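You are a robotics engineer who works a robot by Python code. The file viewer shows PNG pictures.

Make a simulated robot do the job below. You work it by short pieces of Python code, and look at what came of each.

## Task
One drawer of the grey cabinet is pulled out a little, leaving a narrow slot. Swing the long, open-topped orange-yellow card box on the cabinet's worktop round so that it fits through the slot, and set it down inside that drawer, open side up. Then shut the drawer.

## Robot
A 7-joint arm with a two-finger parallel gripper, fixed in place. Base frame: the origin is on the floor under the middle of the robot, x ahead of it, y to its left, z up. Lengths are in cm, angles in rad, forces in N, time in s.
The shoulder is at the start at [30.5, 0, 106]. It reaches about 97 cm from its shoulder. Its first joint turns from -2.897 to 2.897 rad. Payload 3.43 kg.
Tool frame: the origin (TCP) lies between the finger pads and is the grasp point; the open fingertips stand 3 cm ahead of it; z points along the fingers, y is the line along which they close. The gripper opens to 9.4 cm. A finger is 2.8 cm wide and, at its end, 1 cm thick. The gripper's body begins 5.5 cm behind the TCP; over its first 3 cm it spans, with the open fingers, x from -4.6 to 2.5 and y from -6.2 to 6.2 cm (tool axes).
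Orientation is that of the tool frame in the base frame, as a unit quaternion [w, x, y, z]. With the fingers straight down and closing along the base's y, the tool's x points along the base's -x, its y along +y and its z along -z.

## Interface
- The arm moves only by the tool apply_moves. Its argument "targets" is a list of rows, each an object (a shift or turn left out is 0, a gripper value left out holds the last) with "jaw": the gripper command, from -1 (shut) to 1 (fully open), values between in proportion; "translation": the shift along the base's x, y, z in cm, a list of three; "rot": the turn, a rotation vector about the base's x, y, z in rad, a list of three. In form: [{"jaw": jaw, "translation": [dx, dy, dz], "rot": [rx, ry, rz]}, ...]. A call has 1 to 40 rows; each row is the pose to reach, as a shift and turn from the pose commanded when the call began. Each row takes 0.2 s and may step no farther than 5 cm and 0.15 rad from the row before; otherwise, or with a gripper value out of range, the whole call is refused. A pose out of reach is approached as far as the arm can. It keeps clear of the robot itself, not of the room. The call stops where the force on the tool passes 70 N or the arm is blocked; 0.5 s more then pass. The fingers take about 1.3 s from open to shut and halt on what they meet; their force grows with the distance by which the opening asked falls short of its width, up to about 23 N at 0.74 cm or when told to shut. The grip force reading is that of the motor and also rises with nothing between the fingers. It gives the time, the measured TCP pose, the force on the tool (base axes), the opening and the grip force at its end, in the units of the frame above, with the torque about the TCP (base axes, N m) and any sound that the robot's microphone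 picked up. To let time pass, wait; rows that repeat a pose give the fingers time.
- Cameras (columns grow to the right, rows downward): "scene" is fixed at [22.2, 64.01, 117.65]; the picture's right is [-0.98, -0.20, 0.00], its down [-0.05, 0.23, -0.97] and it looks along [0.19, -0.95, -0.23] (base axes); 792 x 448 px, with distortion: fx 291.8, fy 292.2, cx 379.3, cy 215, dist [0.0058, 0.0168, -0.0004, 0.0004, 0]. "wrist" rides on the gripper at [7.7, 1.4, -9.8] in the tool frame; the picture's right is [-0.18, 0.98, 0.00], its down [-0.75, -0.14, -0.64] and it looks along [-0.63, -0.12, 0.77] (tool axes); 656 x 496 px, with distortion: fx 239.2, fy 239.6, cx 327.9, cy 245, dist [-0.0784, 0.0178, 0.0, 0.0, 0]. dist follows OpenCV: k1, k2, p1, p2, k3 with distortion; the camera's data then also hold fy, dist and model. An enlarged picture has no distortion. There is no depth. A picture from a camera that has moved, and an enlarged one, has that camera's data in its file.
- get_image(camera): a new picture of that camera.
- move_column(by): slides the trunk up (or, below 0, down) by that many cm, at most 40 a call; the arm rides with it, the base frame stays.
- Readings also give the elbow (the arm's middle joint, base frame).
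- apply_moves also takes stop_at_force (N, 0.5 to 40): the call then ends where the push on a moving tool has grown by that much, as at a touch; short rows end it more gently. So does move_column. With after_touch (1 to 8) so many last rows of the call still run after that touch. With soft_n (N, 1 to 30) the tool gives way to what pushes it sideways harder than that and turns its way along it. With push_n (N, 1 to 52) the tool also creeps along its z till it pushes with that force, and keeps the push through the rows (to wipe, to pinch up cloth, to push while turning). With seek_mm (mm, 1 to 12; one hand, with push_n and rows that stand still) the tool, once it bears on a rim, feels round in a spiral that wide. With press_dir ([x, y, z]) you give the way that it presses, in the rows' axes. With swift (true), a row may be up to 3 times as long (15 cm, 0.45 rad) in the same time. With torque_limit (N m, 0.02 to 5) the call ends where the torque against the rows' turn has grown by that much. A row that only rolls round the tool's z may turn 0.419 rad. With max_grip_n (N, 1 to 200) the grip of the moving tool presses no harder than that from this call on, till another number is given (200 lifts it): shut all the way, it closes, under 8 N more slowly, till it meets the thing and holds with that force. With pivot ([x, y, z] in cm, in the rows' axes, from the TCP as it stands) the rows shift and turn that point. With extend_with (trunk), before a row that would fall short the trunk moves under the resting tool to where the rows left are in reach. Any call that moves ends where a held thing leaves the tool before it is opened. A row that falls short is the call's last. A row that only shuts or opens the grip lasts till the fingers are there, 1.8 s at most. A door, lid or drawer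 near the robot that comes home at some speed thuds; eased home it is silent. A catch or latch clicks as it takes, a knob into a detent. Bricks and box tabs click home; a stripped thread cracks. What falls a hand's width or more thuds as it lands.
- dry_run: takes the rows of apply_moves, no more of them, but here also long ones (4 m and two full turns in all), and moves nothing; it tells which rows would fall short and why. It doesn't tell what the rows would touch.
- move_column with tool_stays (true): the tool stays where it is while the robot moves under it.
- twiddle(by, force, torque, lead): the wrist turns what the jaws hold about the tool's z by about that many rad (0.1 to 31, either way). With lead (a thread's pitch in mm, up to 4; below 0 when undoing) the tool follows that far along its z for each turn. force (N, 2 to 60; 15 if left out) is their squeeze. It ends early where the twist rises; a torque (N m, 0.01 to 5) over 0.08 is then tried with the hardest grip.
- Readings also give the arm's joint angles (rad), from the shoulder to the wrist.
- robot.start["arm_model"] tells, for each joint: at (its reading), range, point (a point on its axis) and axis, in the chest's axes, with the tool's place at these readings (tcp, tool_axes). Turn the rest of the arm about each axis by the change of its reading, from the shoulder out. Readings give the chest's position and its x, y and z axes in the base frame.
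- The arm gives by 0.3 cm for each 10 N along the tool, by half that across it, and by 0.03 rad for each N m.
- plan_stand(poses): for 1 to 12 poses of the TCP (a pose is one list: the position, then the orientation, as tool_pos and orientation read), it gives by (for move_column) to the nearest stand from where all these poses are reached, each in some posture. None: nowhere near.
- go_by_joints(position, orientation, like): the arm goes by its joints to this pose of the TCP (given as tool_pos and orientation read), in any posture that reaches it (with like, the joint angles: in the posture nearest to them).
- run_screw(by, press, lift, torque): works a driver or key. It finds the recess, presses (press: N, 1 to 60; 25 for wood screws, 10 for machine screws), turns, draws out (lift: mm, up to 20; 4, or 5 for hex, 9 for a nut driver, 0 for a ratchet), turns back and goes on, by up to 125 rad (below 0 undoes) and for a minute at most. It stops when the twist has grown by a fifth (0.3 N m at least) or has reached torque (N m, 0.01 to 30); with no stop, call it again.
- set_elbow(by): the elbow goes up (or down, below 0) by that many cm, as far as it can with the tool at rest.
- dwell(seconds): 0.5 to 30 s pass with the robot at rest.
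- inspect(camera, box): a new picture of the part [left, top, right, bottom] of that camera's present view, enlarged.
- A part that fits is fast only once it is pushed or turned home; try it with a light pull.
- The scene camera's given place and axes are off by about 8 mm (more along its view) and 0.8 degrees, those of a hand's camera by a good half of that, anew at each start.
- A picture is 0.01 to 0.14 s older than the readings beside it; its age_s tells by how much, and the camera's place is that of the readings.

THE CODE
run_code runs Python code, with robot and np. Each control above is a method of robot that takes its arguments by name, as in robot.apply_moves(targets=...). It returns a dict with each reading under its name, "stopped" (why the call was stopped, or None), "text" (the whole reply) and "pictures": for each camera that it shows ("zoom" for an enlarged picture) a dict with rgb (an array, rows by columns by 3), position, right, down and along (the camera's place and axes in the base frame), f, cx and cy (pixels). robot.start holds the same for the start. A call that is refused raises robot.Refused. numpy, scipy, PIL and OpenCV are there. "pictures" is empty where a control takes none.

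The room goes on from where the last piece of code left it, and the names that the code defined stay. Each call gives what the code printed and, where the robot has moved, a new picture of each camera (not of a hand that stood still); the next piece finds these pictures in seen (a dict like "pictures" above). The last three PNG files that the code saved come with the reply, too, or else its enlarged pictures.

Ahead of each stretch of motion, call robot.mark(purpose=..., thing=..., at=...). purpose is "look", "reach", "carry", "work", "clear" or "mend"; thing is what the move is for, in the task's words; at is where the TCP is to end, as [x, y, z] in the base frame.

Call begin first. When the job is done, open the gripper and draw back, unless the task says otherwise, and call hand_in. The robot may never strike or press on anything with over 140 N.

Request:
begin()

```text
The code runs in /workdir/runs/start0.
t: 0.0
tool_pos: [56.14, 41.47, 116.52]
orientation: [-0.001, 0.0, 1.0, 0.0]
wrist_force: [-0.3, -0.1, -0.2]
moment: [0.01, 0.0, 0.0]
gripper_width: 9.38
grip_force: 0.0
joint angles: [-0.202, 1.911, -1.094, 1.641, -1.161, 1.991, -1.126]
elbow: [66.17, 11.1, 121.14]
trunk travel left (down, up): [-17.5, 31.5]
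chest position: [30.63, 0.11, 105.9]
chest axes: [[1.0, 0.0002, -0.0015], [-0.0002, 1.0, -0.0008], [0.0015, 0.0008, 1.0]]
at 0 s; pictures: scene, wrist
```

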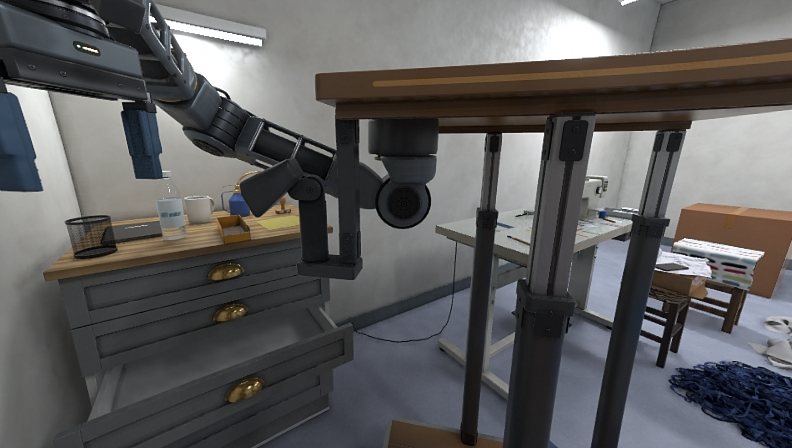

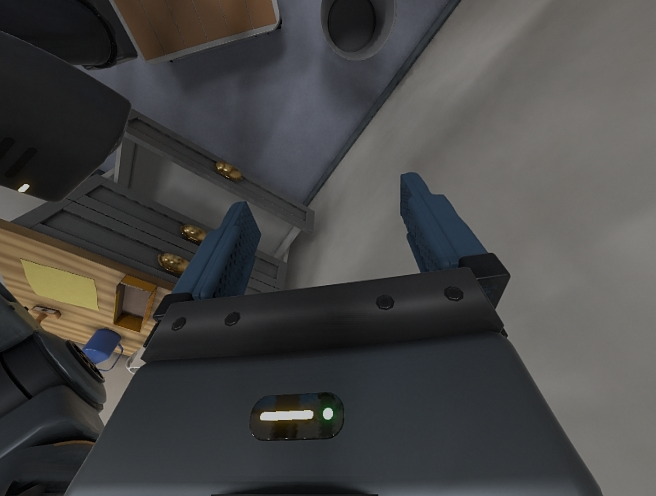

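```python
import json
s=robot.start
print({k:v for k,v in s.items() if k not in('pictures','text')})
for k,p in s['pictures'].items():
    print(k,{a:b for a,b in p.items() if a!='rgb'})
z1=robot.inspect(camera='scene',box=[180,170,320,260])
z2=robot.inspect(camera='scene',box=[30,230,380,448])
z3=robot.inspect(camera='wrist',box=[80,250,200,360])
for z in (z1,z2,z3):
    print({a:(b if a!='rgb' else b.shape) for a,b in z['pictures']['zoom'].items()})
```

```text
{'stopped': None, 't': 0.0, 'tool_pos': [56.14, 41.47, 116.52], 'orientation': [-0.001, 0.0, 1.0, 0.0], 'wrist_force': [-0.3, -0.1, -0.2], 'moment': [0.01, 0.0, 0.0], 'gripper_width': 9.38, 'grip_force': 0.0, 'joint angles': [-0.202, 1.911, -1.094, 1.641, -1.161, 1.991, -1.126], 'elbow': [66.17, 11.1, 121.14], 'trunk travel left (down, up)': [-17.5, 31.5], 'chest position': [30.63, 0.11, 105.9], 'chest axes': [[1.0, 0.0002, -0.0015], [-0.0002, 1.0, -0.0008], [0.0015, 0.0008, 1.0]], 'arm_model': {'at': [-0.20333, 1.91201, -1.09432, 1.64043, -1.16134, 1.99107, -1.12609], 'range': [[-2.86234, 2.86234], [-1.46608, 2.16421], [-2.56563, 2.56563], [0.03491, 2.56563], [-2.86234, 2.86234], [-2.00713, 2.00713], [-3.00197, 3.00197]], 'point': [[-0.18, -0.09, 10.13], [-0.16, -0.08, 0.13], [10.99, 2.21, 4.19], [35.71, 10.84, 15.36], [34.71, 21.23, 21.45], [25.14, 41.23, 31.36], [25.16, 41.24, 24.36]], 'axis': [[0.0015, 0.0008, -1.0], [0.2019, -0.9794, -0.0005], [0.9225, 0.19, 0.3361], [-0.1999, -0.5099, 0.8367], [-0.3938, 0.8237, 0.4079], [-0.9026, -0.4304, -0.0022], [0.002, 0.0008, -1.0]], 'slides': [False, False, False, False, False, False, False], 'tcp': [25.19, 41.25, 10.86], 'tool_axes': [[-1.0, -0.0003, -0.002], [-0.0003, 1.0, 0.0008], [0.002, 0.0008, -1.0]]}}
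scene {'position': array([ 22.2 ,  64.01, 117.65]), 'right': array([-0.98 , -0.199,  0.   ]), 'down': array([-0.0457,  0.2251, -0.9733]), 'along': array([ 0.1937, -0.9538, -0.2297]), 'f': 291.8, 'cx': 379.3, 'cy': 215.0, 'fy': 292.2, 'dist': array([ 0.0058,  0.0168, -0.0004,  0.0004,  0.    ]), 'model': 'radial', 'age_s': 0.088}
wrist {'position': array([ 48.34,  42.92, 126.28]), 'right': array([ 0.1849,  0.9828, -0.0018]), 'down': array([ 0.7546, -0.1407,  0.6409]), 'along': array([ 0.6297, -0.1198, -0.7676]), 'f': 239.2, 'cx': 327.9, 'cy': 245.0, 'fy': 239.6, 'dist': array([-0.0784,  0.0178,  0.    ,  0.    ,  0.    ]), 'model': 'radial', 'age_s': 0.08}
{'position': array([ 22.2 ,  64.01, 117.65]), 'right': array([-0.98 , -0.199,  0.   ]), 'down': array([-0.0457,  0.2251, -0.9733]), 'along': array([ 0.1937, -0.9538, -0.2297]), 'f': 1451.9, 'cx': 1036.3, 'cy': 223.4, 'age_s': 0.088, 'rgb': (447, 792, 3)}
{'position': array([ 22.2 ,  64.01, 117.65]), 'right': array([-0.98 , -0.199,  0.   ]), 'down': array([-0.0457,  0.2251, -0.9733]), 'along': array([ 0.1937, -0.9538, -0.2297]), 'f': 604.0, 'cx': 744.1, 'cy': -30.3, 'age_s': 0.088, 'rgb': (447, 792, 3)}
{'position': array([ 48.34,  42.92, 126.28]), 'right': array([ 0.1849,  0.9828, -0.0018]), 'down': array([ 0.7546, -0.1407,  0.6409]), 'along': array([ 0.6297, -0.1198, -0.7676]), 'f': 1004.2, 'cx': 1166.8, 'cy': -21.4, 'age_s': 0.08, 'rgb': (502, 656, 3)}
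at 0 s; pictures: 002_zoom.png, 003_zoom.png, 004_zoom.png
```

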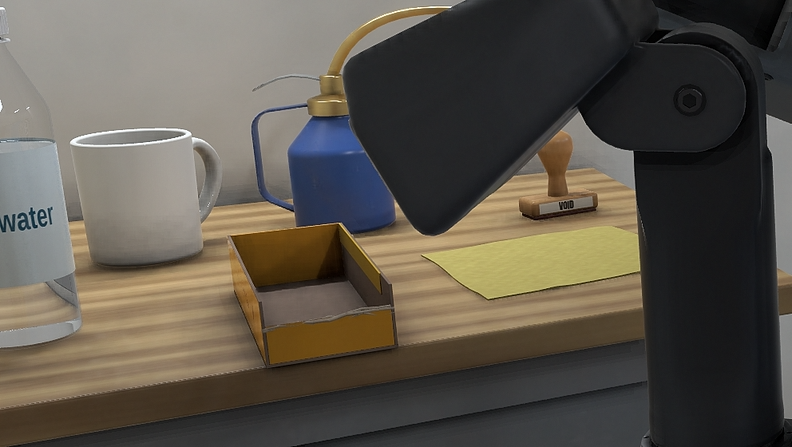

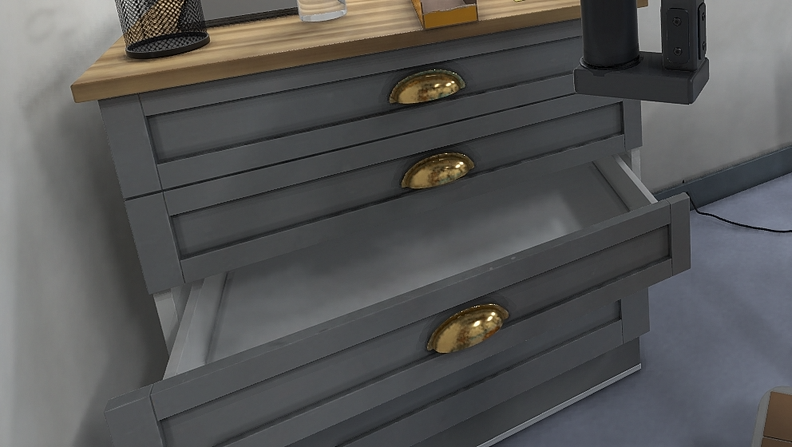

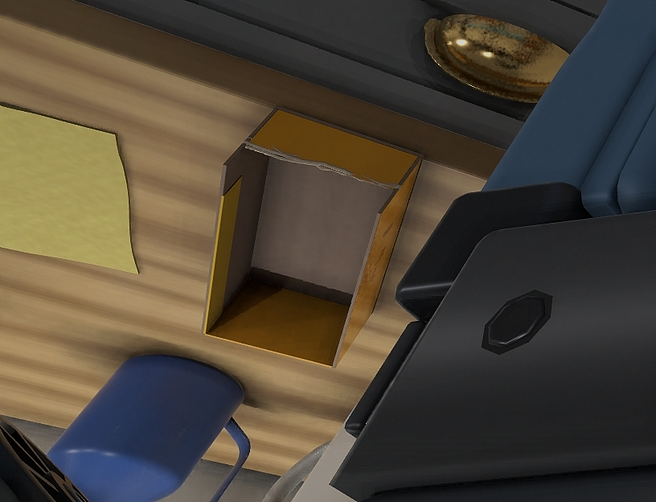

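```python
import cv2
from PIL import Image
def ray(p,u,v):
    if 'dist' in p:
        K=np.array([[p['f'],0,p['cx']],[0,p.get('fy',p['f']),p['cy']],[0,0,1]])
        q=cv2.undistortPointsIter(np.array([[[u,v]]],float),K,np.array(p['dist']),None,None,(3,100,1e-9))[0,0]
    else:
        q=[(u-p['cx'])/p['f'],(v-p['cy'])/p['f']]
    d=q[0]*p['right']+q[1]*p['down']+p['along']
    return np.array(p['position'],float),d/np.linalg.norm(d)
def tri(*obs):
    A=np.zeros((3,3));b=np.zeros(3);R=[]
    for p,u,v in obs:
        o,d=ray(p,u,v);M=np.eye(3)-np.outer(d,d);A+=M;b+=M@o;R.append((o,M))
    x=np.linalg.solve(A,b)
    return x,[float(np.linalg.norm(M@(x-o))) for o,M in R]
def onz(p,u,v,z):
    o,d=ray(p,u,v);return o+d*(z-o[2])/d[2]
def proj(p,X):
    r=np.array(X,float)-p['position'];c=np.array([r@p['right'],r@p['down'],r@p['along']])
    if 'dist' in p:
        K=np.array([[p['f'],0,p['cx']],[0,p.get('fy',p['f']),p['cy']],[0,0,1]])
        return cv2.projectPoints(c[None],np.zeros(3),np.zeros(3),K,np.array(p['dist']))[0][0,0]
    return np.array([c[0]/c[2]*p['f']+p['cx'],c[1]/c[2]*p['f']+p['cy']])
np.set_printoptions(precision=2,suppress=True)
Z1=z1['pictures']['zoom'];Z2=z2['pictures']['zoom'];Z3=z3['pictures']['zoom']
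# box corners
print('front bottom -x side',tri((Z1,397,346),(Z3,277,108)))
print('front bottom +x side',tri((Z1,269,366),(Z3,422,156)))
print('back top -x',tri((Z1,340,224),(Z3,204,333)))
print('back top +x',tri((Z1,228,236),(Z3,335,367)))
print('front top -x',tri((Z1,391,286),(Z3,224,165)))
print('front top +x',tri((Z1,259,301),(Z3,379,214)))
z4=robot.inspect(camera='wrist',box=[90,100,330,300]);Z4=z4['pictures']['zoom']
z5=robot.inspect(camera='scene',box=[270,280,380,380]);Z5=z5['pictures']['zoom']
z6=robot.inspect(camera='scene',box=[30,150,330,330]);Z6=z6['pictures']['zoom']
```

```text
front bottom -x side (array([ 78.64, -12.23,  89.3 ]), [0.46559579001283313, 0.46559579001285484])
front bottom +x side (array([83.34, -6.73, 89.55]), [0.4895033642111618, 0.4895033642111543])
back top -x (array([ 92.17, -25.73,  93.31]), [0.505411053475656, 0.505411053475673])
back top +x (array([ 96.62, -19.96,  93.63]), [0.5082293691992529, 0.5082293691992624])
front top -x (array([ 78.8 , -12.49,  93.09]), [0.4523260937868918, 0.45232609378689187])
front top +x (array([83.26, -6.57, 93.61]), [0.4473686206251303, 0.44736862062510496])
at 0 s; pictures: 005_zoom.png, 006_zoom.png, 007_zoom.png
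```

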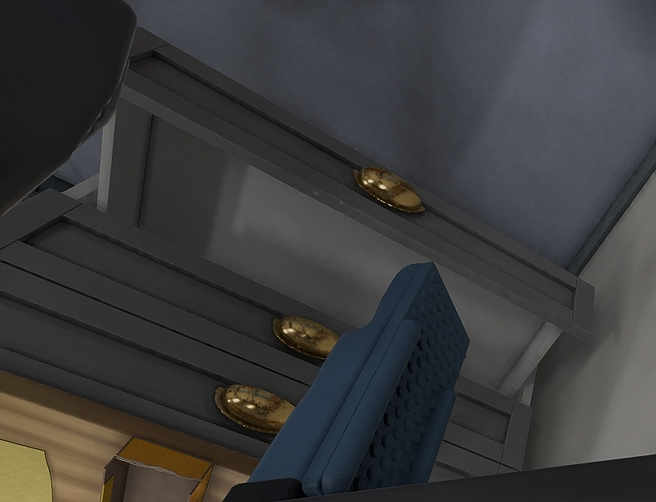

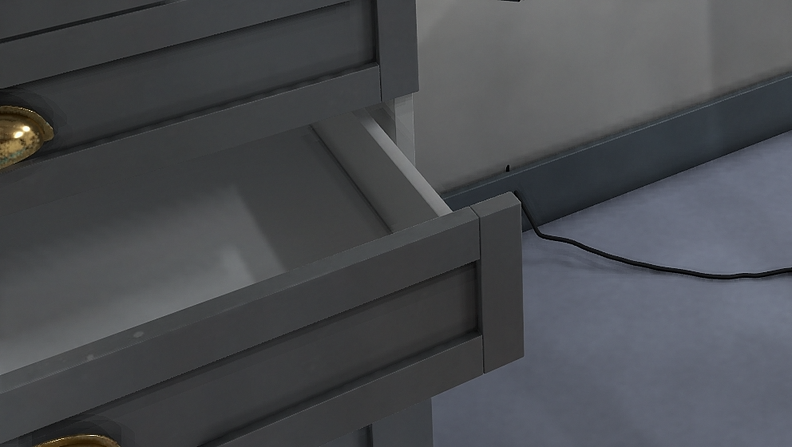

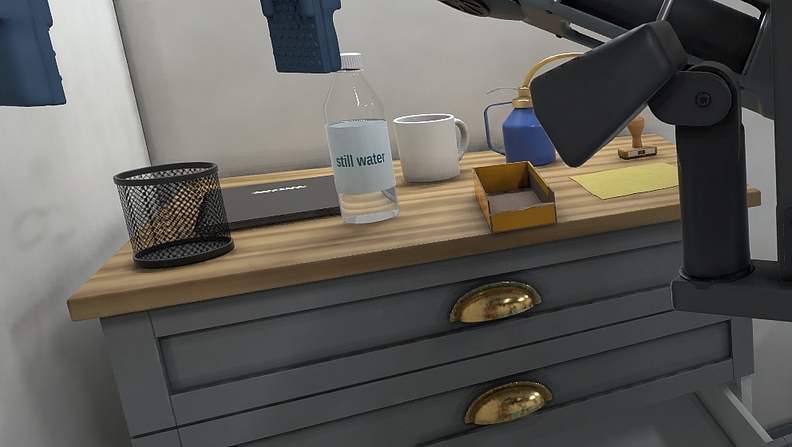

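```python
z7=robot.inspect(camera='wrist',box=[260,180,340,260]);Z7=z7['pictures']['zoom']
z8=robot.inspect(camera='scene',box=[40,350,180,448]);Z8=z8['pictures']['zoom']
z9=robot.inspect(camera='wrist',box=[90,100,180,200]);Z9=z9['pictures']['zoom']
```

```text
at 0 s; pictures: 008_zoom.png, 009_zoom.png, 010_zoom.png
```

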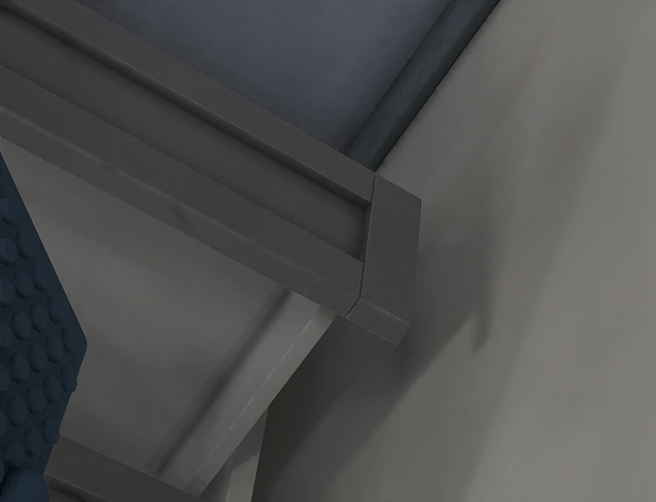

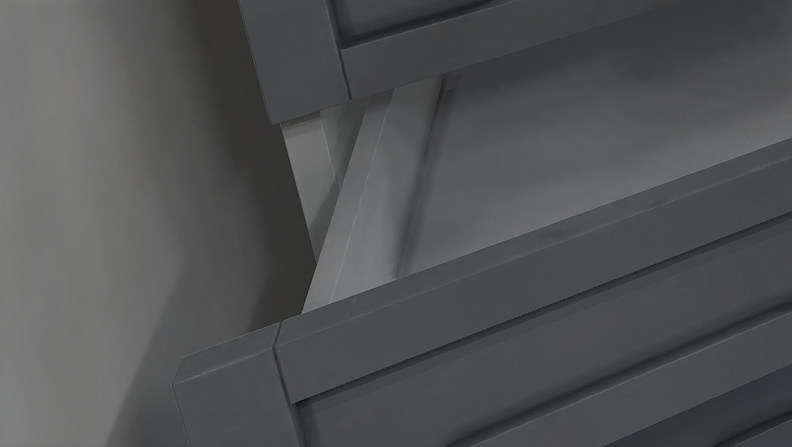

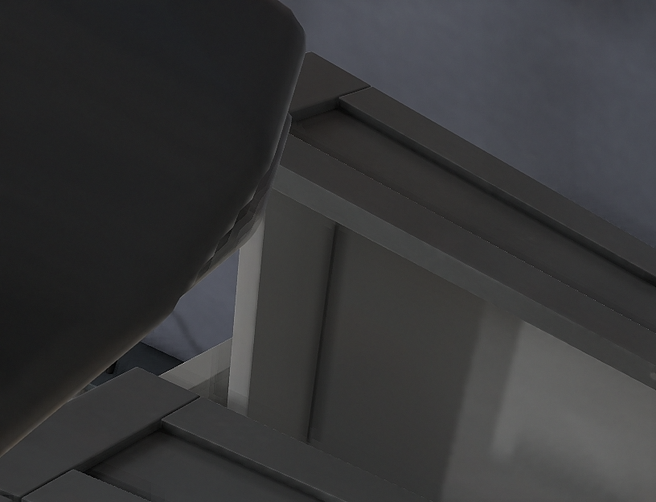

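```python
P={}
P['dr top outer +']=((Z7,411,326),(Z8,172,385))
P['dr top inner +']=((Z7,396,345),(Z8,180,359))
P['dr top outer seam +']=((Z7,359,298),(Z8,274,347))
P['dr bot -']=((Z9,311,52),(Z5,524,357))
P['dr bot seam -']=((Z9,370,87),(Z5,484,373))
P['d2 bot -']=((Z9,137,367),(Z5,419,91))
P['d2 bot seam -']=((Z9,200,397),(Z5,381,102))
P['d2 bot +']=((Z4,531,406),(Z8,271,124))
P['spot']=((Z4,316,192),(Z5,138,334))
P['h3']=((Z4,388,190),(Z2,470,328))
P['h2']=((Z4,306,336),(Z2,438,171))
for k,v in P.items(): print(k,*tri(*v))
print(robot.start['text'])
```

```text
dr top outer + [96.24 28.43 59.5 ] [0.10454835208254526, 0.10454835208252894]
dr top inner + [97.42 27.32 59.49] [0.06902842993346013, 0.06902842993343039]
dr top outer seam + [93.79 26.02 59.53] [0.14117522957625783, 0.14117522957624934]
dr bot - [ 48.75 -20.42  44.66] [0.23495389363990535, 0.23495389363990904]
dr bot seam - [ 51.22 -17.93  44.82] [0.25503022808532394, 0.25503022808531745]
d2 bot - [ 61.96 -33.67  58.68] [0.3338250155407147, 0.33382501554070504]
d2 bot seam - [ 64.46 -31.21  58.73] [0.3194358334854265, 0.3194358334854262]
d2 bot + [107.84  15.92  60.86] [0.044601118485722825, 0.04460111848570963]
spot [68.44 -0.68 59.13] [0.2732974959325249, 0.2732974959325109]
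h3 [72.3   4.54 51.67] [0.22878729924613905, 0.22878729924613173]
h2 [84.5  -7.76 66.52] [0.012402111550681497, 0.012402111550669784]
t: 0.0
tool_pos: [56.14, 41.47, 116.52]
orientation: [-0.001, 0.0, 1.0, 0.0]
wrist_force: [-0.3, -0.1, -0.2]
moment: [0.01, 0.0, 0.0]
gripper_width: 9.38
grip_force: 0.0
joint angles: [-0.202, 1.911, -1.094, 1.641, -1.161, 1.991, -1.126]
elbow: [66.17, 11.1, 121.14]
trunk travel left (down, up): [-17.5, 31.5]
chest position: [30.63, 0.11, 105.9]
chest axes: [[1.0, 0.0002, -0.0015], [-0.0002, 1.0, -0.0008], [0.0015, 0.0008, 1.0]]
at 0 s; pictures: none, as the robot has not moved
```

```python
za=robot.inspect(camera='scene',box=[0,0,360,205]);ZA=za['pictures']['zoom']
from scipy.spatial.transform import Rotation as Rot
AM=robot.start['arm_model']
def fk(q,chest=np.array([30.63,0.11,105.9]),CA=np.array(robot.start['chest axes'])):
    R=np.eye(3);t=np.zeros(3);pts=[]
    for i in range(7):
        p=np.array(AM['point'][i]);a=np.array(AM['axis'][i]);a=a/np.linalg.norm(a)
        pts.append(R@p+t)
        Ri=Rot.from_rotvec(a*(q[i]-AM['at'][i])).as_matrix()
        t=t+R@(p-Ri@p);R=R@Ri
    tcp=R@np.array(AM['tcp'])+t;T=R@np.array(AM['tool_axes']).T
    return chest+CA.T@tcp,CA.T@T,np.array([chest+CA.T@p for p in pts])
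print(fk(robot.start['joint angles']))
S0=robot.start['pictures']['scene']
im=S0['rgb'].copy()
for p in fk(robot.start['joint angles'])[2]:
    uv=proj(S0,p);print(uv);cv2.circle(im,(int(uv[0]),int(uv[1])),3,(255,0,0),-1)
for sy in(-1,1):
  for sx in (-1,1):
    uv=proj(S0,np.array([56.14+1.4*sx,41.47+4.69*sy,113.52]));print(uv);cv2.circle(im,(int(uv[0]),int(uv[1])),2,(0,255,0),-1)
Image.fromarray(im).resize((1584,896)).save('a.png')
Image.fromarray(ZA['rgb']).save('b.png')
```

```text
(array([ 55.87,  41.33, 116.66]), array([[-1.,  0., -0.],
       [ 0.,  1., -0.],
       [ 0., -0., -1.]]), array([[ 30.47,   0.03, 116.03],
       [ 30.47,   0.03, 106.03],
       [ 41.63,   2.31, 110.06],
       [ 66.39,  10.92, 121.16],
       [ 65.41,  21.32, 127.24],
       [ 55.87,  41.33, 137.16],
       [ 55.87,  41.34, 130.16]]))
[400.77 153.72]
[399.98 199.47]
[348.62 181.44]
[214.92 127.52]
[166.03  82.86]
[ -17.4  -143.03]
[ 28.82 -17.18]
[144.51 182.97]
[123.51 182.24]
[ 25.78 196.28]
[ -4.1  194.88]
at 0 s; pictures: a.png, b.png
```

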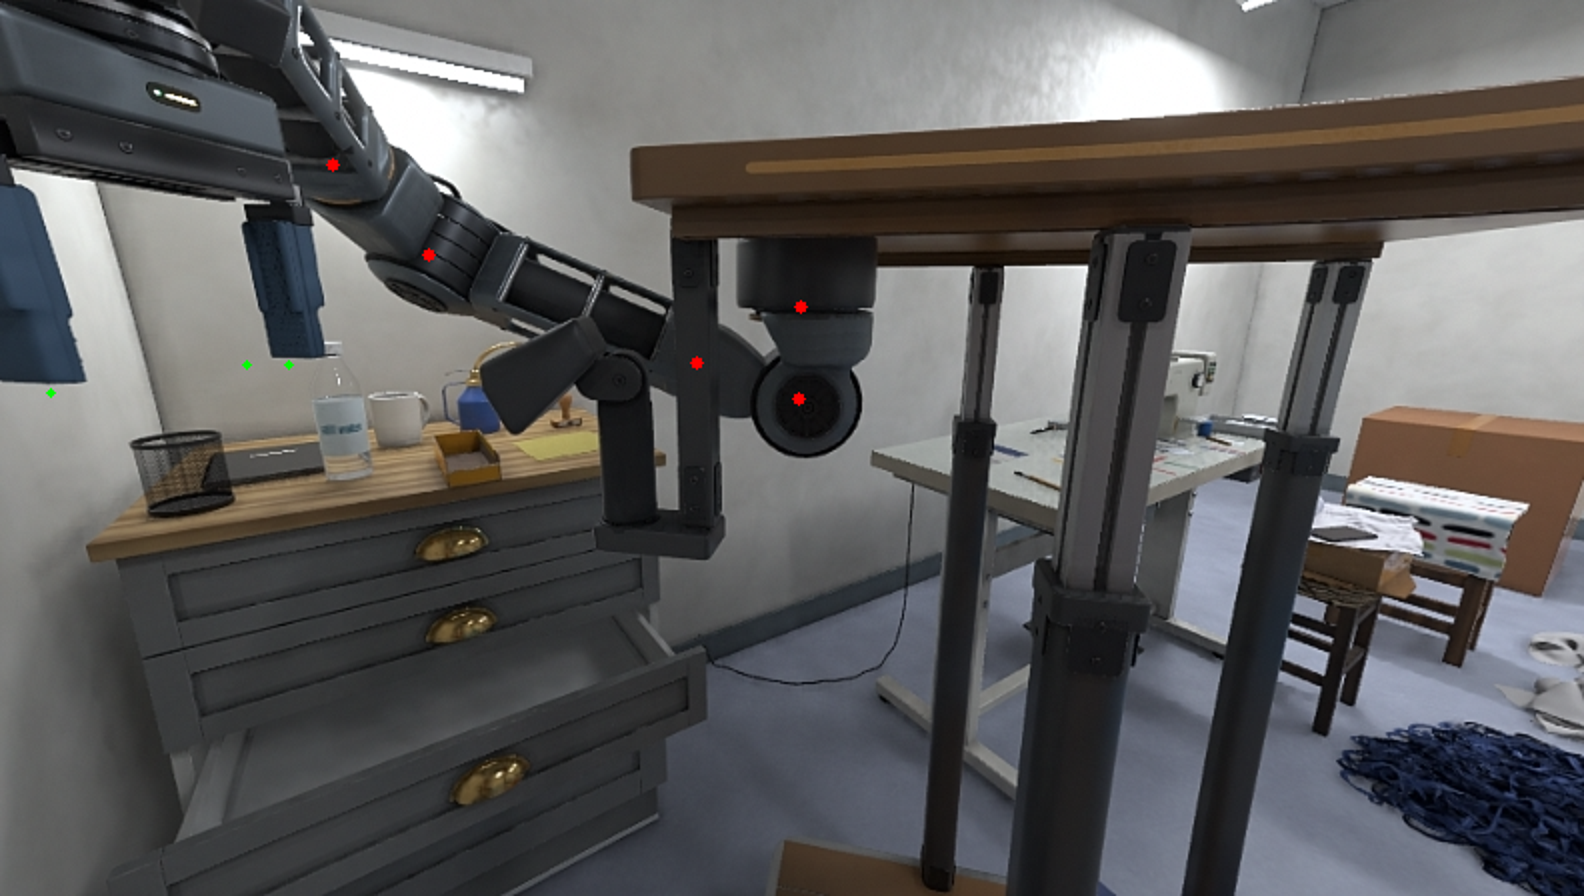

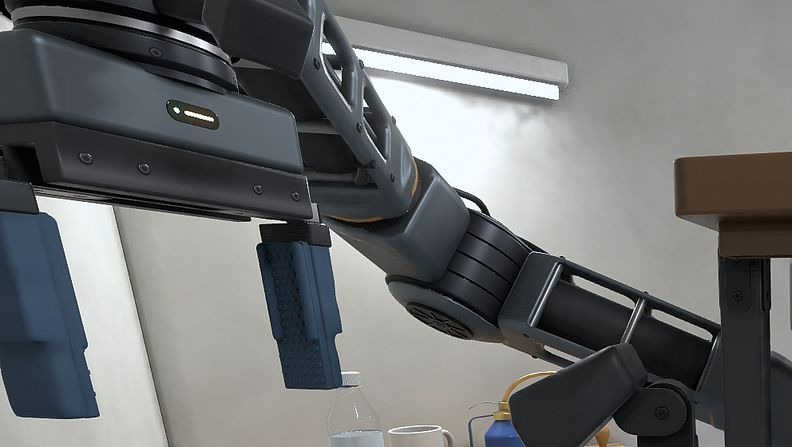

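```python
ang=np.radians(45.8);U=np.array([np.cos(ang),np.sin(ang),0]);N=np.array([-np.sin(ang),np.cos(ang),0]);O=np.array([61.96,-33.67,0])
def toC(X): X=np.array(X)-O;return np.array([X@U,X@N,X[2]])
def frC(u,n,z): return O+u*U+n*N+np.array([0,0,z])
for k,(u,v) in dict(bottle_front=(370,223),mug_front=(430,182),can_front=(535,166),pen=(183,267),topcorner=(68,300),edge=(400,252),far=(760,190),bfl=(493,233),bfr=(556,224)).items():
    X=onz(Z6,u,v,89.3);print(k,X,toC(X))
def Rdown(yaw):  # tool x points along heading yaw (deg), fingers down
    a=np.radians(yaw);x=np.array([np.cos(a),np.sin(a),0]);z=np.array([0,0,-1.]);return Rot.from_matrix(np.c_[x,np.cross(z,x),z])
def quatR(q): return Rot.from_quat([q[1],q[2],q[3],q[0]])
def Rquat(R): q=R.as_quat();return [q[3],q[0],q[1],q[2]]
cmd_p=np.array(robot.start['tool_pos']);cmd_R=quatR(robot.start['orientation'])
def row(p,R,j=None):
    r={'translation':[float(a) for a in np.array(p)-cmd_p],'rot':[float(a) for a in (R*cmd_R.inv()).as_rotvec()]}
    if j is not None:r['jaw']=float(j)
    return r
for yaw2,uu in((225.8,50),(45.8,50),(225.8,18),(45.8,18)):
    seq=[([72,10,113],Rdown(150)),([87.5,-16,103],Rdown(135.8)),([87.5,-16,92],Rdown(135.8)),([87.5,-16,99],Rdown(135.8)),(frC(uu,10,99),Rdown(yaw2)),(frC(uu,9,70),Rdown(yaw2)),(frC(uu,9,50),Rdown(yaw2))]
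    print(yaw2,uu,robot.dry_run(targets=[row(*a) for a in seq])['text'])
```

```text
bottle_front [101.48  -8.25  89.3 ] [ 45.78 -10.62  89.3 ]
mug_front [109.78 -26.9   89.3 ] [ 38.19 -29.56  89.3 ]
can_front [100.83 -39.22  89.3 ] [ 23.12 -31.73  89.3 ]
pen [107.95   8.18  89.3 ] [62.06 -3.8  89.3 ]
topcorner [109.27  16.97  89.3 ] [69.29  1.39 89.3 ]
edge [89.29 -0.19 89.3 ] [43.05  3.74 89.3 ]
far [ 59.12 -32.56  89.3 ] [-1.18  2.8  89.3 ]
bfl [83.72 -7.95 89.3 ] [33.61  2.34 89.3 ]
bfr [ 78.45 -12.53  89.3 ] [26.66  2.92 89.3 ]
225.8 50 would fall short: row 7 (row 7: joint 7 at its end (1 is at the shoulder); short by 15.0 cm and 0.0 rad; another posture of the arm reaches the last pose; with extend_with the robot looks for a place from which the rows are in reach)
45.8 50 every row is in reach
225.8 18 would fall short: row 6, 7 (row 6: joint 6, 7 at its end (1 is at the shoulder); short by 24.4 cm and 0.017 rad; another posture of the arm reaches the last pose; with extend_with the robot looks for a place from which the rows are in reach)
45.8 18 every row is in reach
at 0 s; pictures: scene, wrist
```

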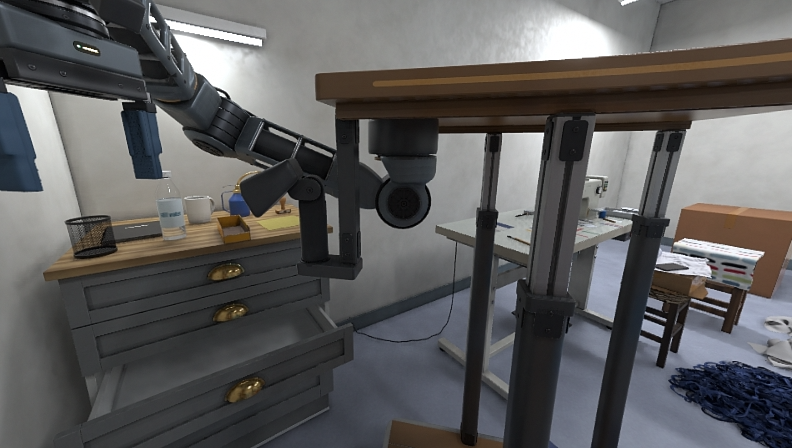

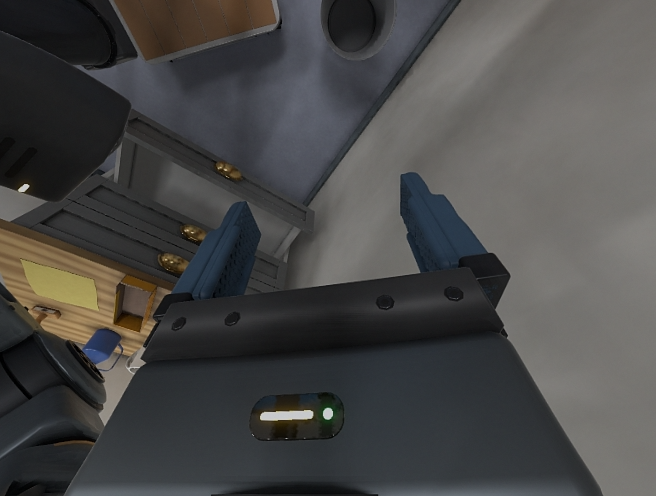

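```python
from scipy.interpolate import PchipInterpolator
def path(wps,vmax=4.0,wmax=0.12,jaw=None,ease=True,n=None):
    """wps: [(p,R[,jaw])...] absolute; smooth rows from the commanded pose"""
    Ps=[cmd_p]+[np.array(w[0],float) for w in wps];Rs=[cmd_R]+[w[1] for w in wps]
    rv=[(R*cmd_R.inv()).as_rotvec() for R in Rs]
    J=[cmd_j]
    for w in wps: J.append(w[2] if len(w)>2 else J[-1])
    s=[0]
    for i in range(1,len(Ps)):
        s.append(s[-1]+max(np.linalg.norm(Ps[i]-Ps[i-1])/vmax,(Rs[i]*Rs[i-1].inv()).magnitude()/wmax,1e-3))
    Y=np.c_[np.array(Ps)-cmd_p,np.array(rv),J]
    f=PchipInterpolator(s,Y) if len(Ps)>2 else (lambda t:Y[0]+(Y[1]-Y[0])*t/s[-1])
    m=n or int(np.ceil(s[-1]))+(3 if ease else 0)
    while True:
        w=np.ones(m)
        if ease and m>=5: w[0]=w[-1]=.3;w[1]=w[-2]=.7
        ts=np.cumsum(w)/w.sum()*s[-1]
        V=np.array([f(t) for t in ts]);D=np.diff(np.r_[Y[:1],V],axis=0)
        if np.linalg.norm(D[:,:3],axis=1).max()<4.9 and np.linalg.norm(D[:,3:6],axis=1).max()<0.147:break
        m+=1
    return [{'translation':[float(a) for a in v[:3]],'rot':[float(a) for a in v[3:6]],'jaw':float(np.clip(v[6],-1,1))} for v in V]
cmd_j=1.0
LOG=[]
def go(rows,**kw):
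    global cmd_p,cmd_R,cmd_j
    r=robot.apply_moves(targets=rows,**kw);LOG.append(r)
    if r['stopped']:
        cmd_p=np.array(r['tool_pos']);cmd_R=quatR(r['orientation'])
    else:
        cmd_p=cmd_p+np.array(rows[-1]['translation']);cmd_R=Rot.from_rotvec(rows[-1]['rot'])*cmd_R
    cmd_j=rows[-1].get('jaw',cmd_j)
    print(r['text']);print('cmd',cmd_p,'C',toC(r['tool_pos']),'elbowC',toC(r['elbow']))
    return r
tg=np.array([74,9,110.])
rows=path([(tg,Rdown(152))])
print(len(rows),robot.dry_run(targets=rows)['text'])
robot.mark(purpose='reach',thing='orange-yellow card box',at=list(tg))
r1=go(rows)
```

```text
13 every row is in reach
t: 3.6
tool_pos: [73.71, 8.86, 110.08]
orientation: [0.0, 0.242, 0.97, -0.002]
wrist_force: [0.0, -0.5, -0.2]
moment: [-0.02, 0.02, 0.01]
gripper_width: 9.38
grip_force: 0.0
joint angles: [0.744, 1.885, -1.159, 1.908, -1.126, 1.833, -1.361]
elbow: [60.96, -22.91, 119.89]
joints allow a turn about the tool's z of: [1.047, -1.571]
trunk travel left (down, up): [-17.5, 31.5]
chest position: [30.69, 0.07, 105.72]
chest axes: [[1.0, -0.0001, -0.0015], [0.0001, 1.0, 0.0001], [0.0015, -0.0001, 1.0]]
cmd [ 74.   9. 110.] C [ 38.68  21.23 110.08] elbowC [  7.02   8.22 119.89]
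at 4 s; pictures: scene, wrist
```

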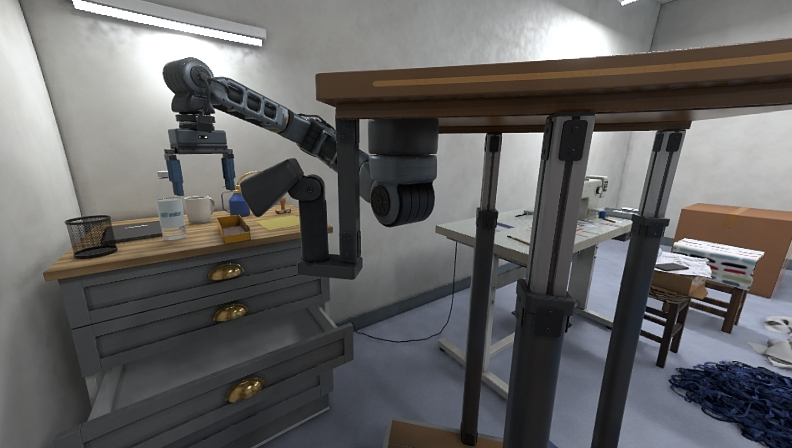

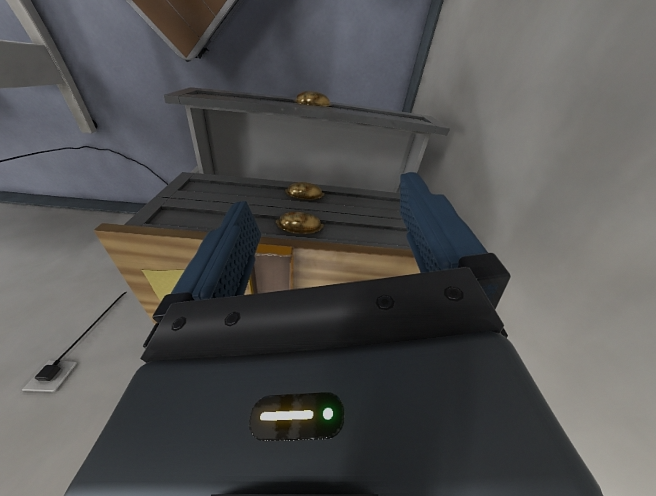

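```python
W1=seen['wrist'];S1=seen['scene']
def zoom(cam,box,name=None,gain=1.0):
    z=robot.inspect(camera=cam,box=box)['pictures']['zoom']
    if name: Image.fromarray(np.clip(z['rgb'].astype(float)*gain,0,255).astype(np.uint8)).save(name)
    return z
A1=zoom('wrist',[90,80,290,240],'a.png',1.5)
A2=zoom('wrist',[330,90,470,200],'b.png',1.5)
A3=zoom('scene',[110,50,310,200],'c.png',1.3)
```

```text
at 4 s; pictures: a.png, b.png, c.png
```

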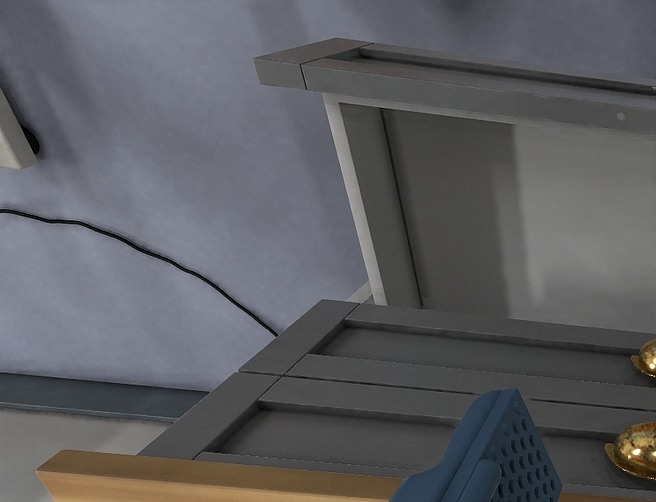

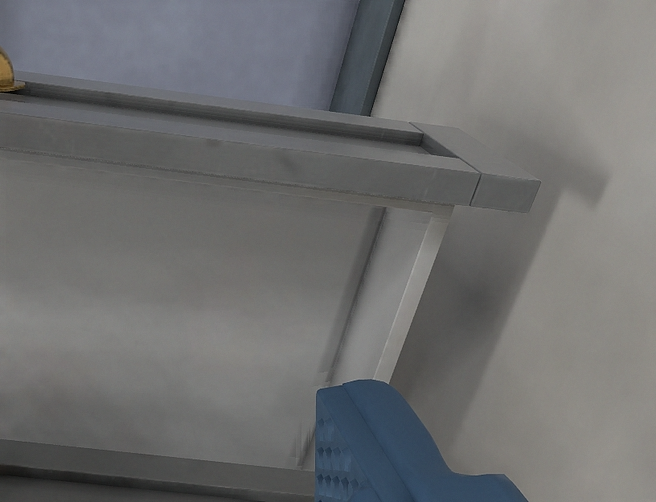

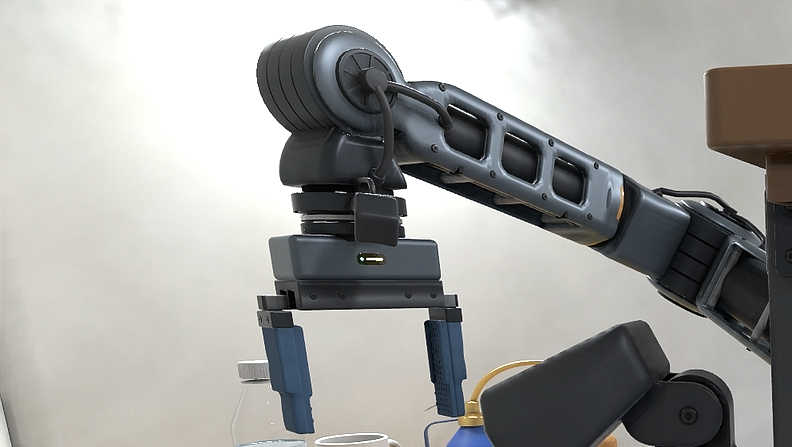

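```python
P2={}
P2['dr top outer +']=((Z7,411,326),(A2,541,181),(Z8,172,385))
P2['dr top inner +']=((Z7,396,345),(A2,529,212),(Z8,180,359))
P2['dr top outer seam +']=((Z7,359,298),(A2,480,173),(Z8,274,347))
P2['dr bot seam +']=((Z7,376,173),(A2,411,122))
P2['dr bot -']=((Z9,311,52),(A1,336,38),(Z5,524,357))
P2['dr bot seam -']=((Z9,370,87),(A1,373,42),(Z5,484,373))
P2['d2 bot -']=((Z9,137,367),(A1,323,299),(Z5,419,91))
P2['d2 bot seam -']=((Z9,200,397),(A1,360,303),(Z5,381,102))
P2['spot']=((Z4,316,192),(A1,620,117),(Z5,138,334))
for k,v in P2.items():
    x,e=tri(*v[:2]);print(k,x,toC(x),np.array(e),'| all',toC(tri(*v)[0]),np.array(tri(*v)[1]))
print('top outer -',toC(tri((A1,254,58),(Z5,521,203))[0]),'top inner -',toC(tri((A1,260,84),(Z5,511,192))[0]))
B1=zoom('wrist',[230,190,340,300],'a.png',1.3)
B2=zoom('scene',[205,195,275,255],'b.png',1.2)
B3=zoom('scene',[270,195,340,245],'c.png',1.2)
```

```text
dr top outer + [97.96 28.06 57.31] [69.35 17.23 57.31] [0.07 0.07] | all [68.85 17.58 58.4 ] [0.36 0.17 0.22]
dr top inner + [99.1  26.91 57.39] [69.32 15.6  57.39] [0.08 0.08] | all [68.87 15.96 58.42] [0.34 0.16 0.2 ]
dr top outer seam + [95.47 25.56 57.25] [65.82 17.27 57.25] [0.02 0.02] | all [65.34 17.65 58.41] [0.38 0.17 0.24]
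dr bot seam + [95.46 25.7  43.77] [65.91 17.37 43.77] [0.14 0.14] | all [65.91 17.37 43.77] [0.14 0.14]
dr bot - [ 48.97 -20.52  44.12] [ 0.37 18.48 44.12] [0.09 0.09] | all [ 0.32 18.55 44.42] [0.11 0.28 0.37]
dr bot seam - [ 51.4  -17.95  44.47] [ 3.9  18.53 44.47] [0. 0.] | all [ 3.82 18.58 44.69] [0.18 0.17 0.34]
d2 bot - [ 62.33 -33.87  58.06] [ 0.11 -0.4  58.06] [0.11 0.11] | all [ 0.04 -0.24 58.42] [0.16 0.37 0.52]
d2 bot seam - [ 64.76 -31.29  58.3 ] [ 3.65 -0.35 58.3 ] [0.04 0.04] | all [ 3.55 -0.23 58.57] [0.19 0.26 0.45]
spot [69.26 -1.74 57.08] [27.99 17.03 57.08] [0.05 0.05] | all [28.03 17.39 58.22] [0.36 0.24 0.39]
top outer - [ 0.28 18.5  57.97] top inner - [ 0.17 16.79 57.97]
at 4 s; pictures: a.png, b.png, c.png
```

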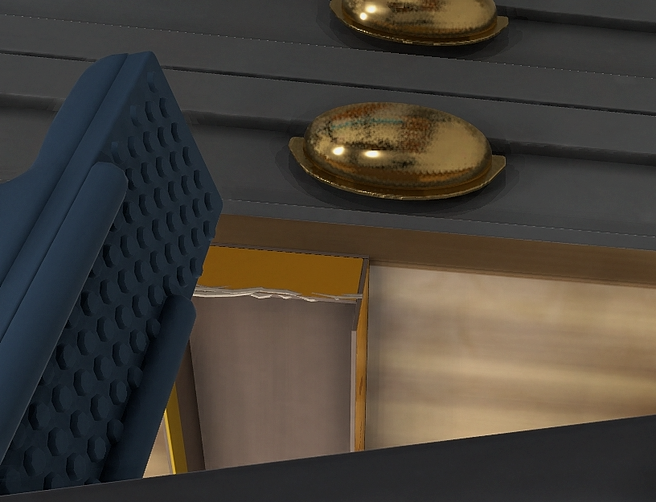

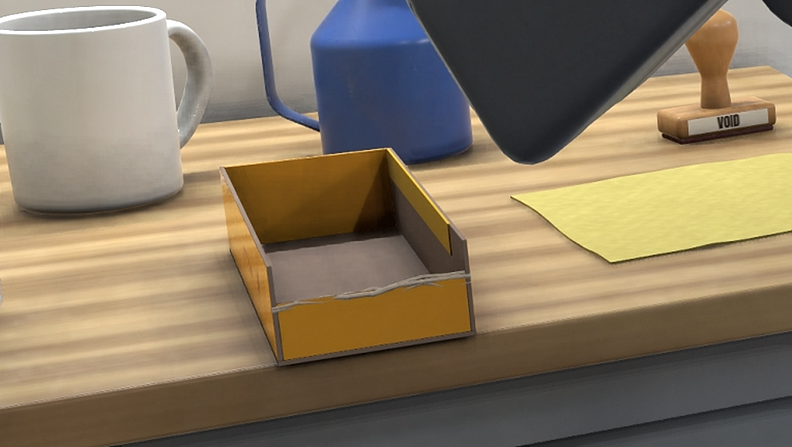

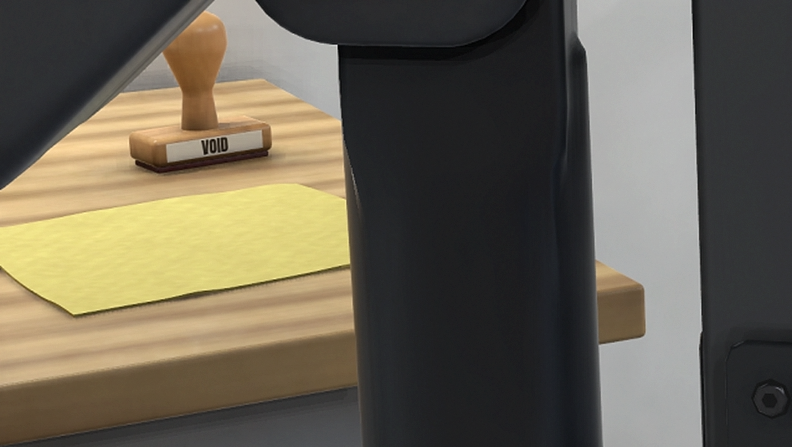

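```python
F1=zoom('wrist',[215,185,285,255],'a.png',1.6)
F2=zoom('wrist',[375,160,445,230],'b.png',1.6)
F3=zoom('scene',[155,145,255,205],'c.png',1.3)
for sy in(-1,1):
  for sx in (-1,1):
    X=np.array(r1['tool_pos'])+quatR(r1['orientation']).apply([1.4*sx,4.69*sy,3])
    print(sx,sy,proj(F1 if sy<0 else F2,X),proj(F3,X))
```

```text
-1 -1 [446.07 364.44] [509.23 346.53]
1 -1 [332.37 111.81] [548.56 355.32]
-1 1 [290.3  387.39] [167.8  386.22]
1 1 [297.32  96.9 ] [201.94 397.17]
at 4 s; pictures: a.png, b.png, c.png
```

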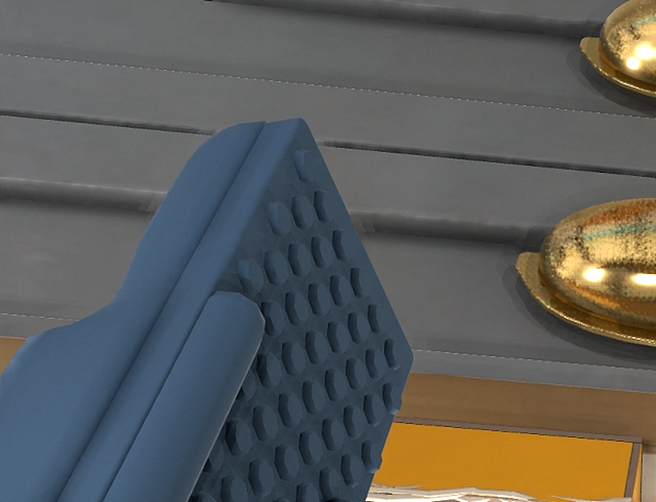

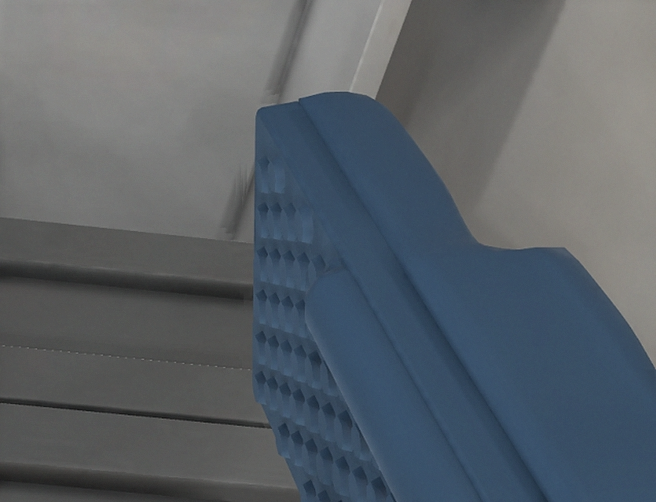

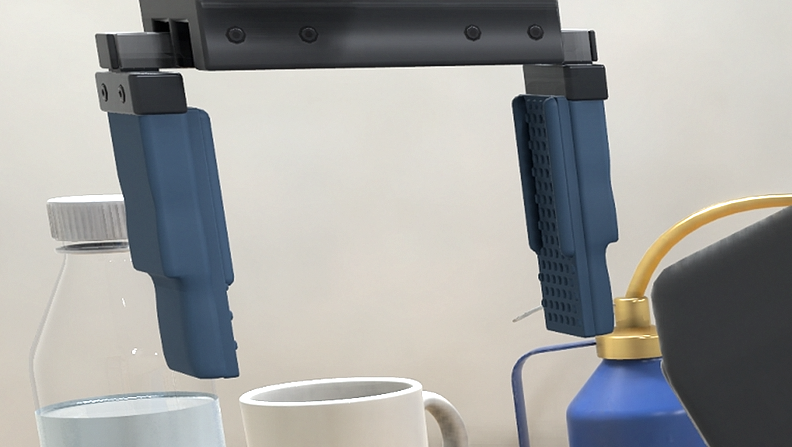

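```python
from scipy.optimize import least_squares
def corr(p,x):
    """apply mount correction: x[:6] scene, x[6:12] wrist (camera axes)"""
    isS=np.linalg.norm(np.array(p['position'])-S0['position'])<0.01
    c=x[:6] if isS else x[6:12]
    M=np.c_[p['right'],p['down'],p['along']]
    M2=M@Rot.from_rotvec(c[3:]).as_matrix()
    q=dict(p);q['position']=np.array(p['position'])+M@c[:3];q['right'],q['down'],q['along']=M2.T
    return q
OBS={k:list(v) for k,v in P2.items()}
OBS['dr top outer -']=[(A1,254,58),(Z5,521,203)]
OBS['dr top inner -']=[(A1,260,84),(Z5,511,192)]
OBS['d2 bot +']=[(Z4,531,406),(Z8,271,124)]
OBS['bx fb-']=[(Z3,277,108),(B2,475,333)]
OBS['bx fb+']=[(Z3,422,156),(B2,279,365),(B1,369,258)]
OBS['bx bt-']=[(Z3,204,333),(B2,390,148)]
OBS['bx bt+']=[(Z3,335,367),(B2,220,167)]
OBS['bx ft-']=[(Z3,222,165),(B2,467,238)]
OBS['bx ft+']=[(Z3,381,214),(B2,267,266),(B1,355,331)]
OBS['top corner -']=[(A1,36,472),(B3,645,286)]
OBS['top corner bot -']=[(A1,64,450),(B3,646,335)]
def tw(r,v): return np.array(r['tool_pos'])+quatR(r['orientation']).apply(v)
KN=[(F1,413,360,r1,-1,-1),(F1,302,118,r1,1,-1),(F2,254,399,r1,-1,1),(F2,257,108,r1,1,1),
    (F3,547,330,r1,-1,-1),(F3,586,338,r1,1,-1),(F3,239,377,r1,1,1),(ZA,285,388,robot.start,-1,-1),(ZA,328,389,robot.start,1,-1),(ZA,99,416,robot.start,1,1)]
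LEVEL=[('dr top outer +','dr top outer -'),('dr bot seam +','dr bot seam -'),('d2 bot -','d2 bot +'),('bx bt-','bx ft-'),('bx bt+','bx ft+'),('bx bt-','bx bt+'),('bx fb-','bx fb+'),('top corner -','bx fb-')]
def BA():
    names=list(OBS);X0=np.array([tri(*OBS[k])[0] for k in names])
    def res(x):
        X=dict(zip(names,x[14:].reshape(-1,3)));r=[]
        r+=list(x[:3]/0.7)+list(x[3:6]/0.012)+list(x[6:9]/0.4)+list(x[9:12]/0.007)+[(x[12]-1.35)/0.1,(x[13]-4.74)/0.05]
        for k in names:
            for p,u,v in OBS[k]:
                q=corr(p,x);d=np.linalg.norm(X[k]-q['position']);sg=np.hypot(2.0,p['f']*0.0015)
                r+=list((proj(q,X[k])-[u,v])/sg)
        for p,u,v,rr,sx,sy in KN:
            q=corr(p,x);Xk=tw(rr,[sx*x[12],sy*x[13],3]);d=np.linalg.norm(Xk-q['position'])
            r+=list((proj(q,Xk)-[u,v])/np.hypot(2,p['f']*0.08/d))
        for a,b in LEVEL:r.append((X[a][2]-X[b][2])/0.1)
        return np.array(r)
    s=least_squares(res,np.r_[np.zeros(12),1.35,4.74,X0.ravel()],loss='soft_l1')
    print('cost',s.cost,len(s.fun),'scene',s.x[:3],np.degrees(s.x[3:6]),'wrist',s.x[6:9],np.degrees(s.x[9:12]),s.x[12:14])
    X=dict(zip(names,s.x[14:].reshape(-1,3)))
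    for k in names:print(f'{k:22s}',X[k],toC(X[k]))
    return s.x[:14],X
CAL,XX=BA()
```

```text
cost 5.357973465909216 142 scene [-0.7   0.35 -0.44] [-0.02 -0.1  -0.32] wrist [ 0.28 -0.08 -0.31] [-0.34  0.12 -0.06] [1.39 4.76]
dr top outer +         [98.31 28.36 57.53] [69.81 17.18 57.53]
dr top inner +         [99.54 27.24 57.52] [69.87 15.52 57.52]
dr top outer seam +    [95.79 25.84 57.54] [66.25 17.24 57.54]
dr bot seam +          [95.88 25.98 44.03] [66.41 17.27 44.03]
dr bot -               [ 49.33 -20.64  43.81] [ 0.54 18.14 43.81]
dr bot seam -          [ 51.77 -18.08  44.03] [ 4.07 18.17 44.03]
d2 bot -               [ 62.7  -33.97  58.01] [ 0.3  -0.74 58.01]
d2 bot seam -          [ 65.18 -31.48  58.09] [ 3.81 -0.78 58.09]
spot                   [69.62 -1.42 57.59] [28.46 16.99 57.59]
dr top outer -         [ 49.37 -20.48  57.53] [ 0.68 18.22 57.53]
dr top inner -         [ 50.51 -21.77  57.52] [ 0.55 16.5  57.52]
d2 bot +               [111.55  14.98  58.01] [69.45 -1.64 58.01]
bx fb-                 [ 79.99 -13.13  88.45] [27.3   1.4  88.45]
bx fb+                 [85.11 -7.77 88.47] [34.71  1.46 88.47]
bx bt-                 [ 93.87 -26.92  92.65] [ 27.08 -18.17  92.65]
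bx bt+                 [ 99.06 -21.75  92.65] [ 34.41 -18.29  92.65]
bx ft-                 [ 79.8  -13.    92.66] [27.26  1.62 92.66]
bx ft+                 [85.   -7.65 92.65] [34.72  1.62 92.65]
top corner -           [ 60.25 -33.    88.43] [-0.71  1.69 88.43]
top corner bot -       [ 60.23 -32.99  86.29] [-0.72  1.72 86.29]
at 4 s; pictures: none, as the robot has not moved
```

```python
ang=np.radians(45.0);U=np.array([np.cos(ang),np.sin(ang),0]);N=np.array([-np.sin(ang),np.cos(ang),0]);O=np.array([62.7,-33.97,0])
bc=np.mean([XX[k] for k in('bx bt-','bx bt+','bx ft-','bx ft+')],axis=0);print(bc,toC(bc))
tg=np.array([bc[0],bc[1],98.5])
rows=path([(frC(31.5,-3,104),Rdown(137)),(tg,Rdown(135.1))])
print(len(rows),robot.dry_run(targets=rows)['text'])
robot.mark(purpose='reach',thing='orange-yellow card box',at=list(tg))
r2=go(rows)
```

```text
[ 89.43 -17.33  92.65] [30.67 -7.14 92.65]
12 every row is in reach
t: 6.5
tool_pos: [89.12, -17.41, 98.47]
orientation: [0.001, 0.38, 0.925, 0.0]
wrist_force: [0.0, -1.0, 1.0]
moment: [0.01, 0.01, -0.01]
gripper_width: 9.38
grip_force: 0.0
joint angles: [0.972, 1.763, -1.47, 1.438, -1.395, 1.695, -1.876]
elbow: [55.98, -30.53, 114.28]
joints allow a turn about the tool's z of: [4.538, -1.047]
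trunk travel left (down, up): [-17.5, 31.5]
chest position: [30.66, -0.13, 106.0]
chest axes: [[1.0, 0.0, -0.0016], [0.0, 1.0, 0.0005], [0.0016, -0.0005, 1.0]]
cmd [ 89.43 -17.33  98.5 ] C [30.39 -6.97 98.47] elbowC [ -2.32   7.18 114.28]
at 6 s; pictures: scene, wrist
```

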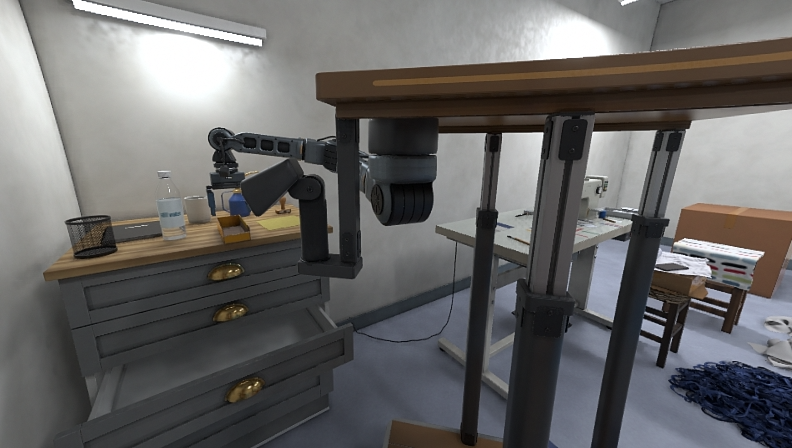

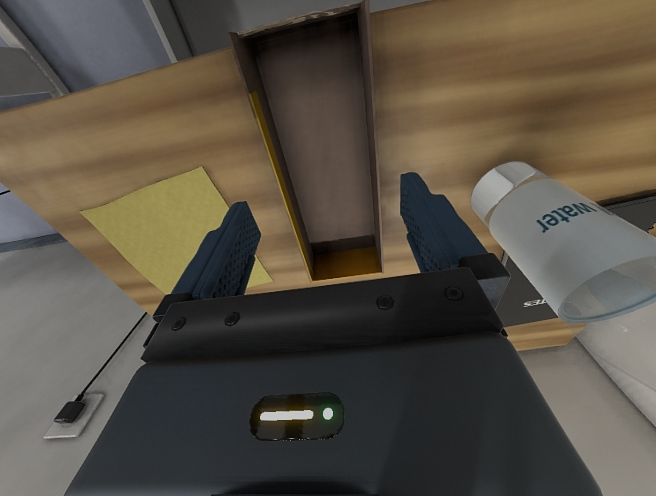

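```python
W2=seen['wrist']
C1=zoom('wrist',[215,0,390,120],'a.png',1.7)
C2=zoom('wrist',[290,215,400,295],'b.png',1.7)
C3=zoom('scene',[195,175,275,250],'c.png',1.3)
for k in ('bx ft-','bx ft+'):print(k,proj(corr(C1,CAL),XX[k]))
for k in ('bx bt-','bx bt+'):print(k,proj(corr(C2,CAL),XX[k]))
```

```text
bx ft- [ 32.73 139.95]
bx ft+ [565.2 -12.5]
bx bt- [116.26 407.62]
bx bt+ [548.23 356.05]
at 6 s; pictures: a.png, b.png, c.png
```

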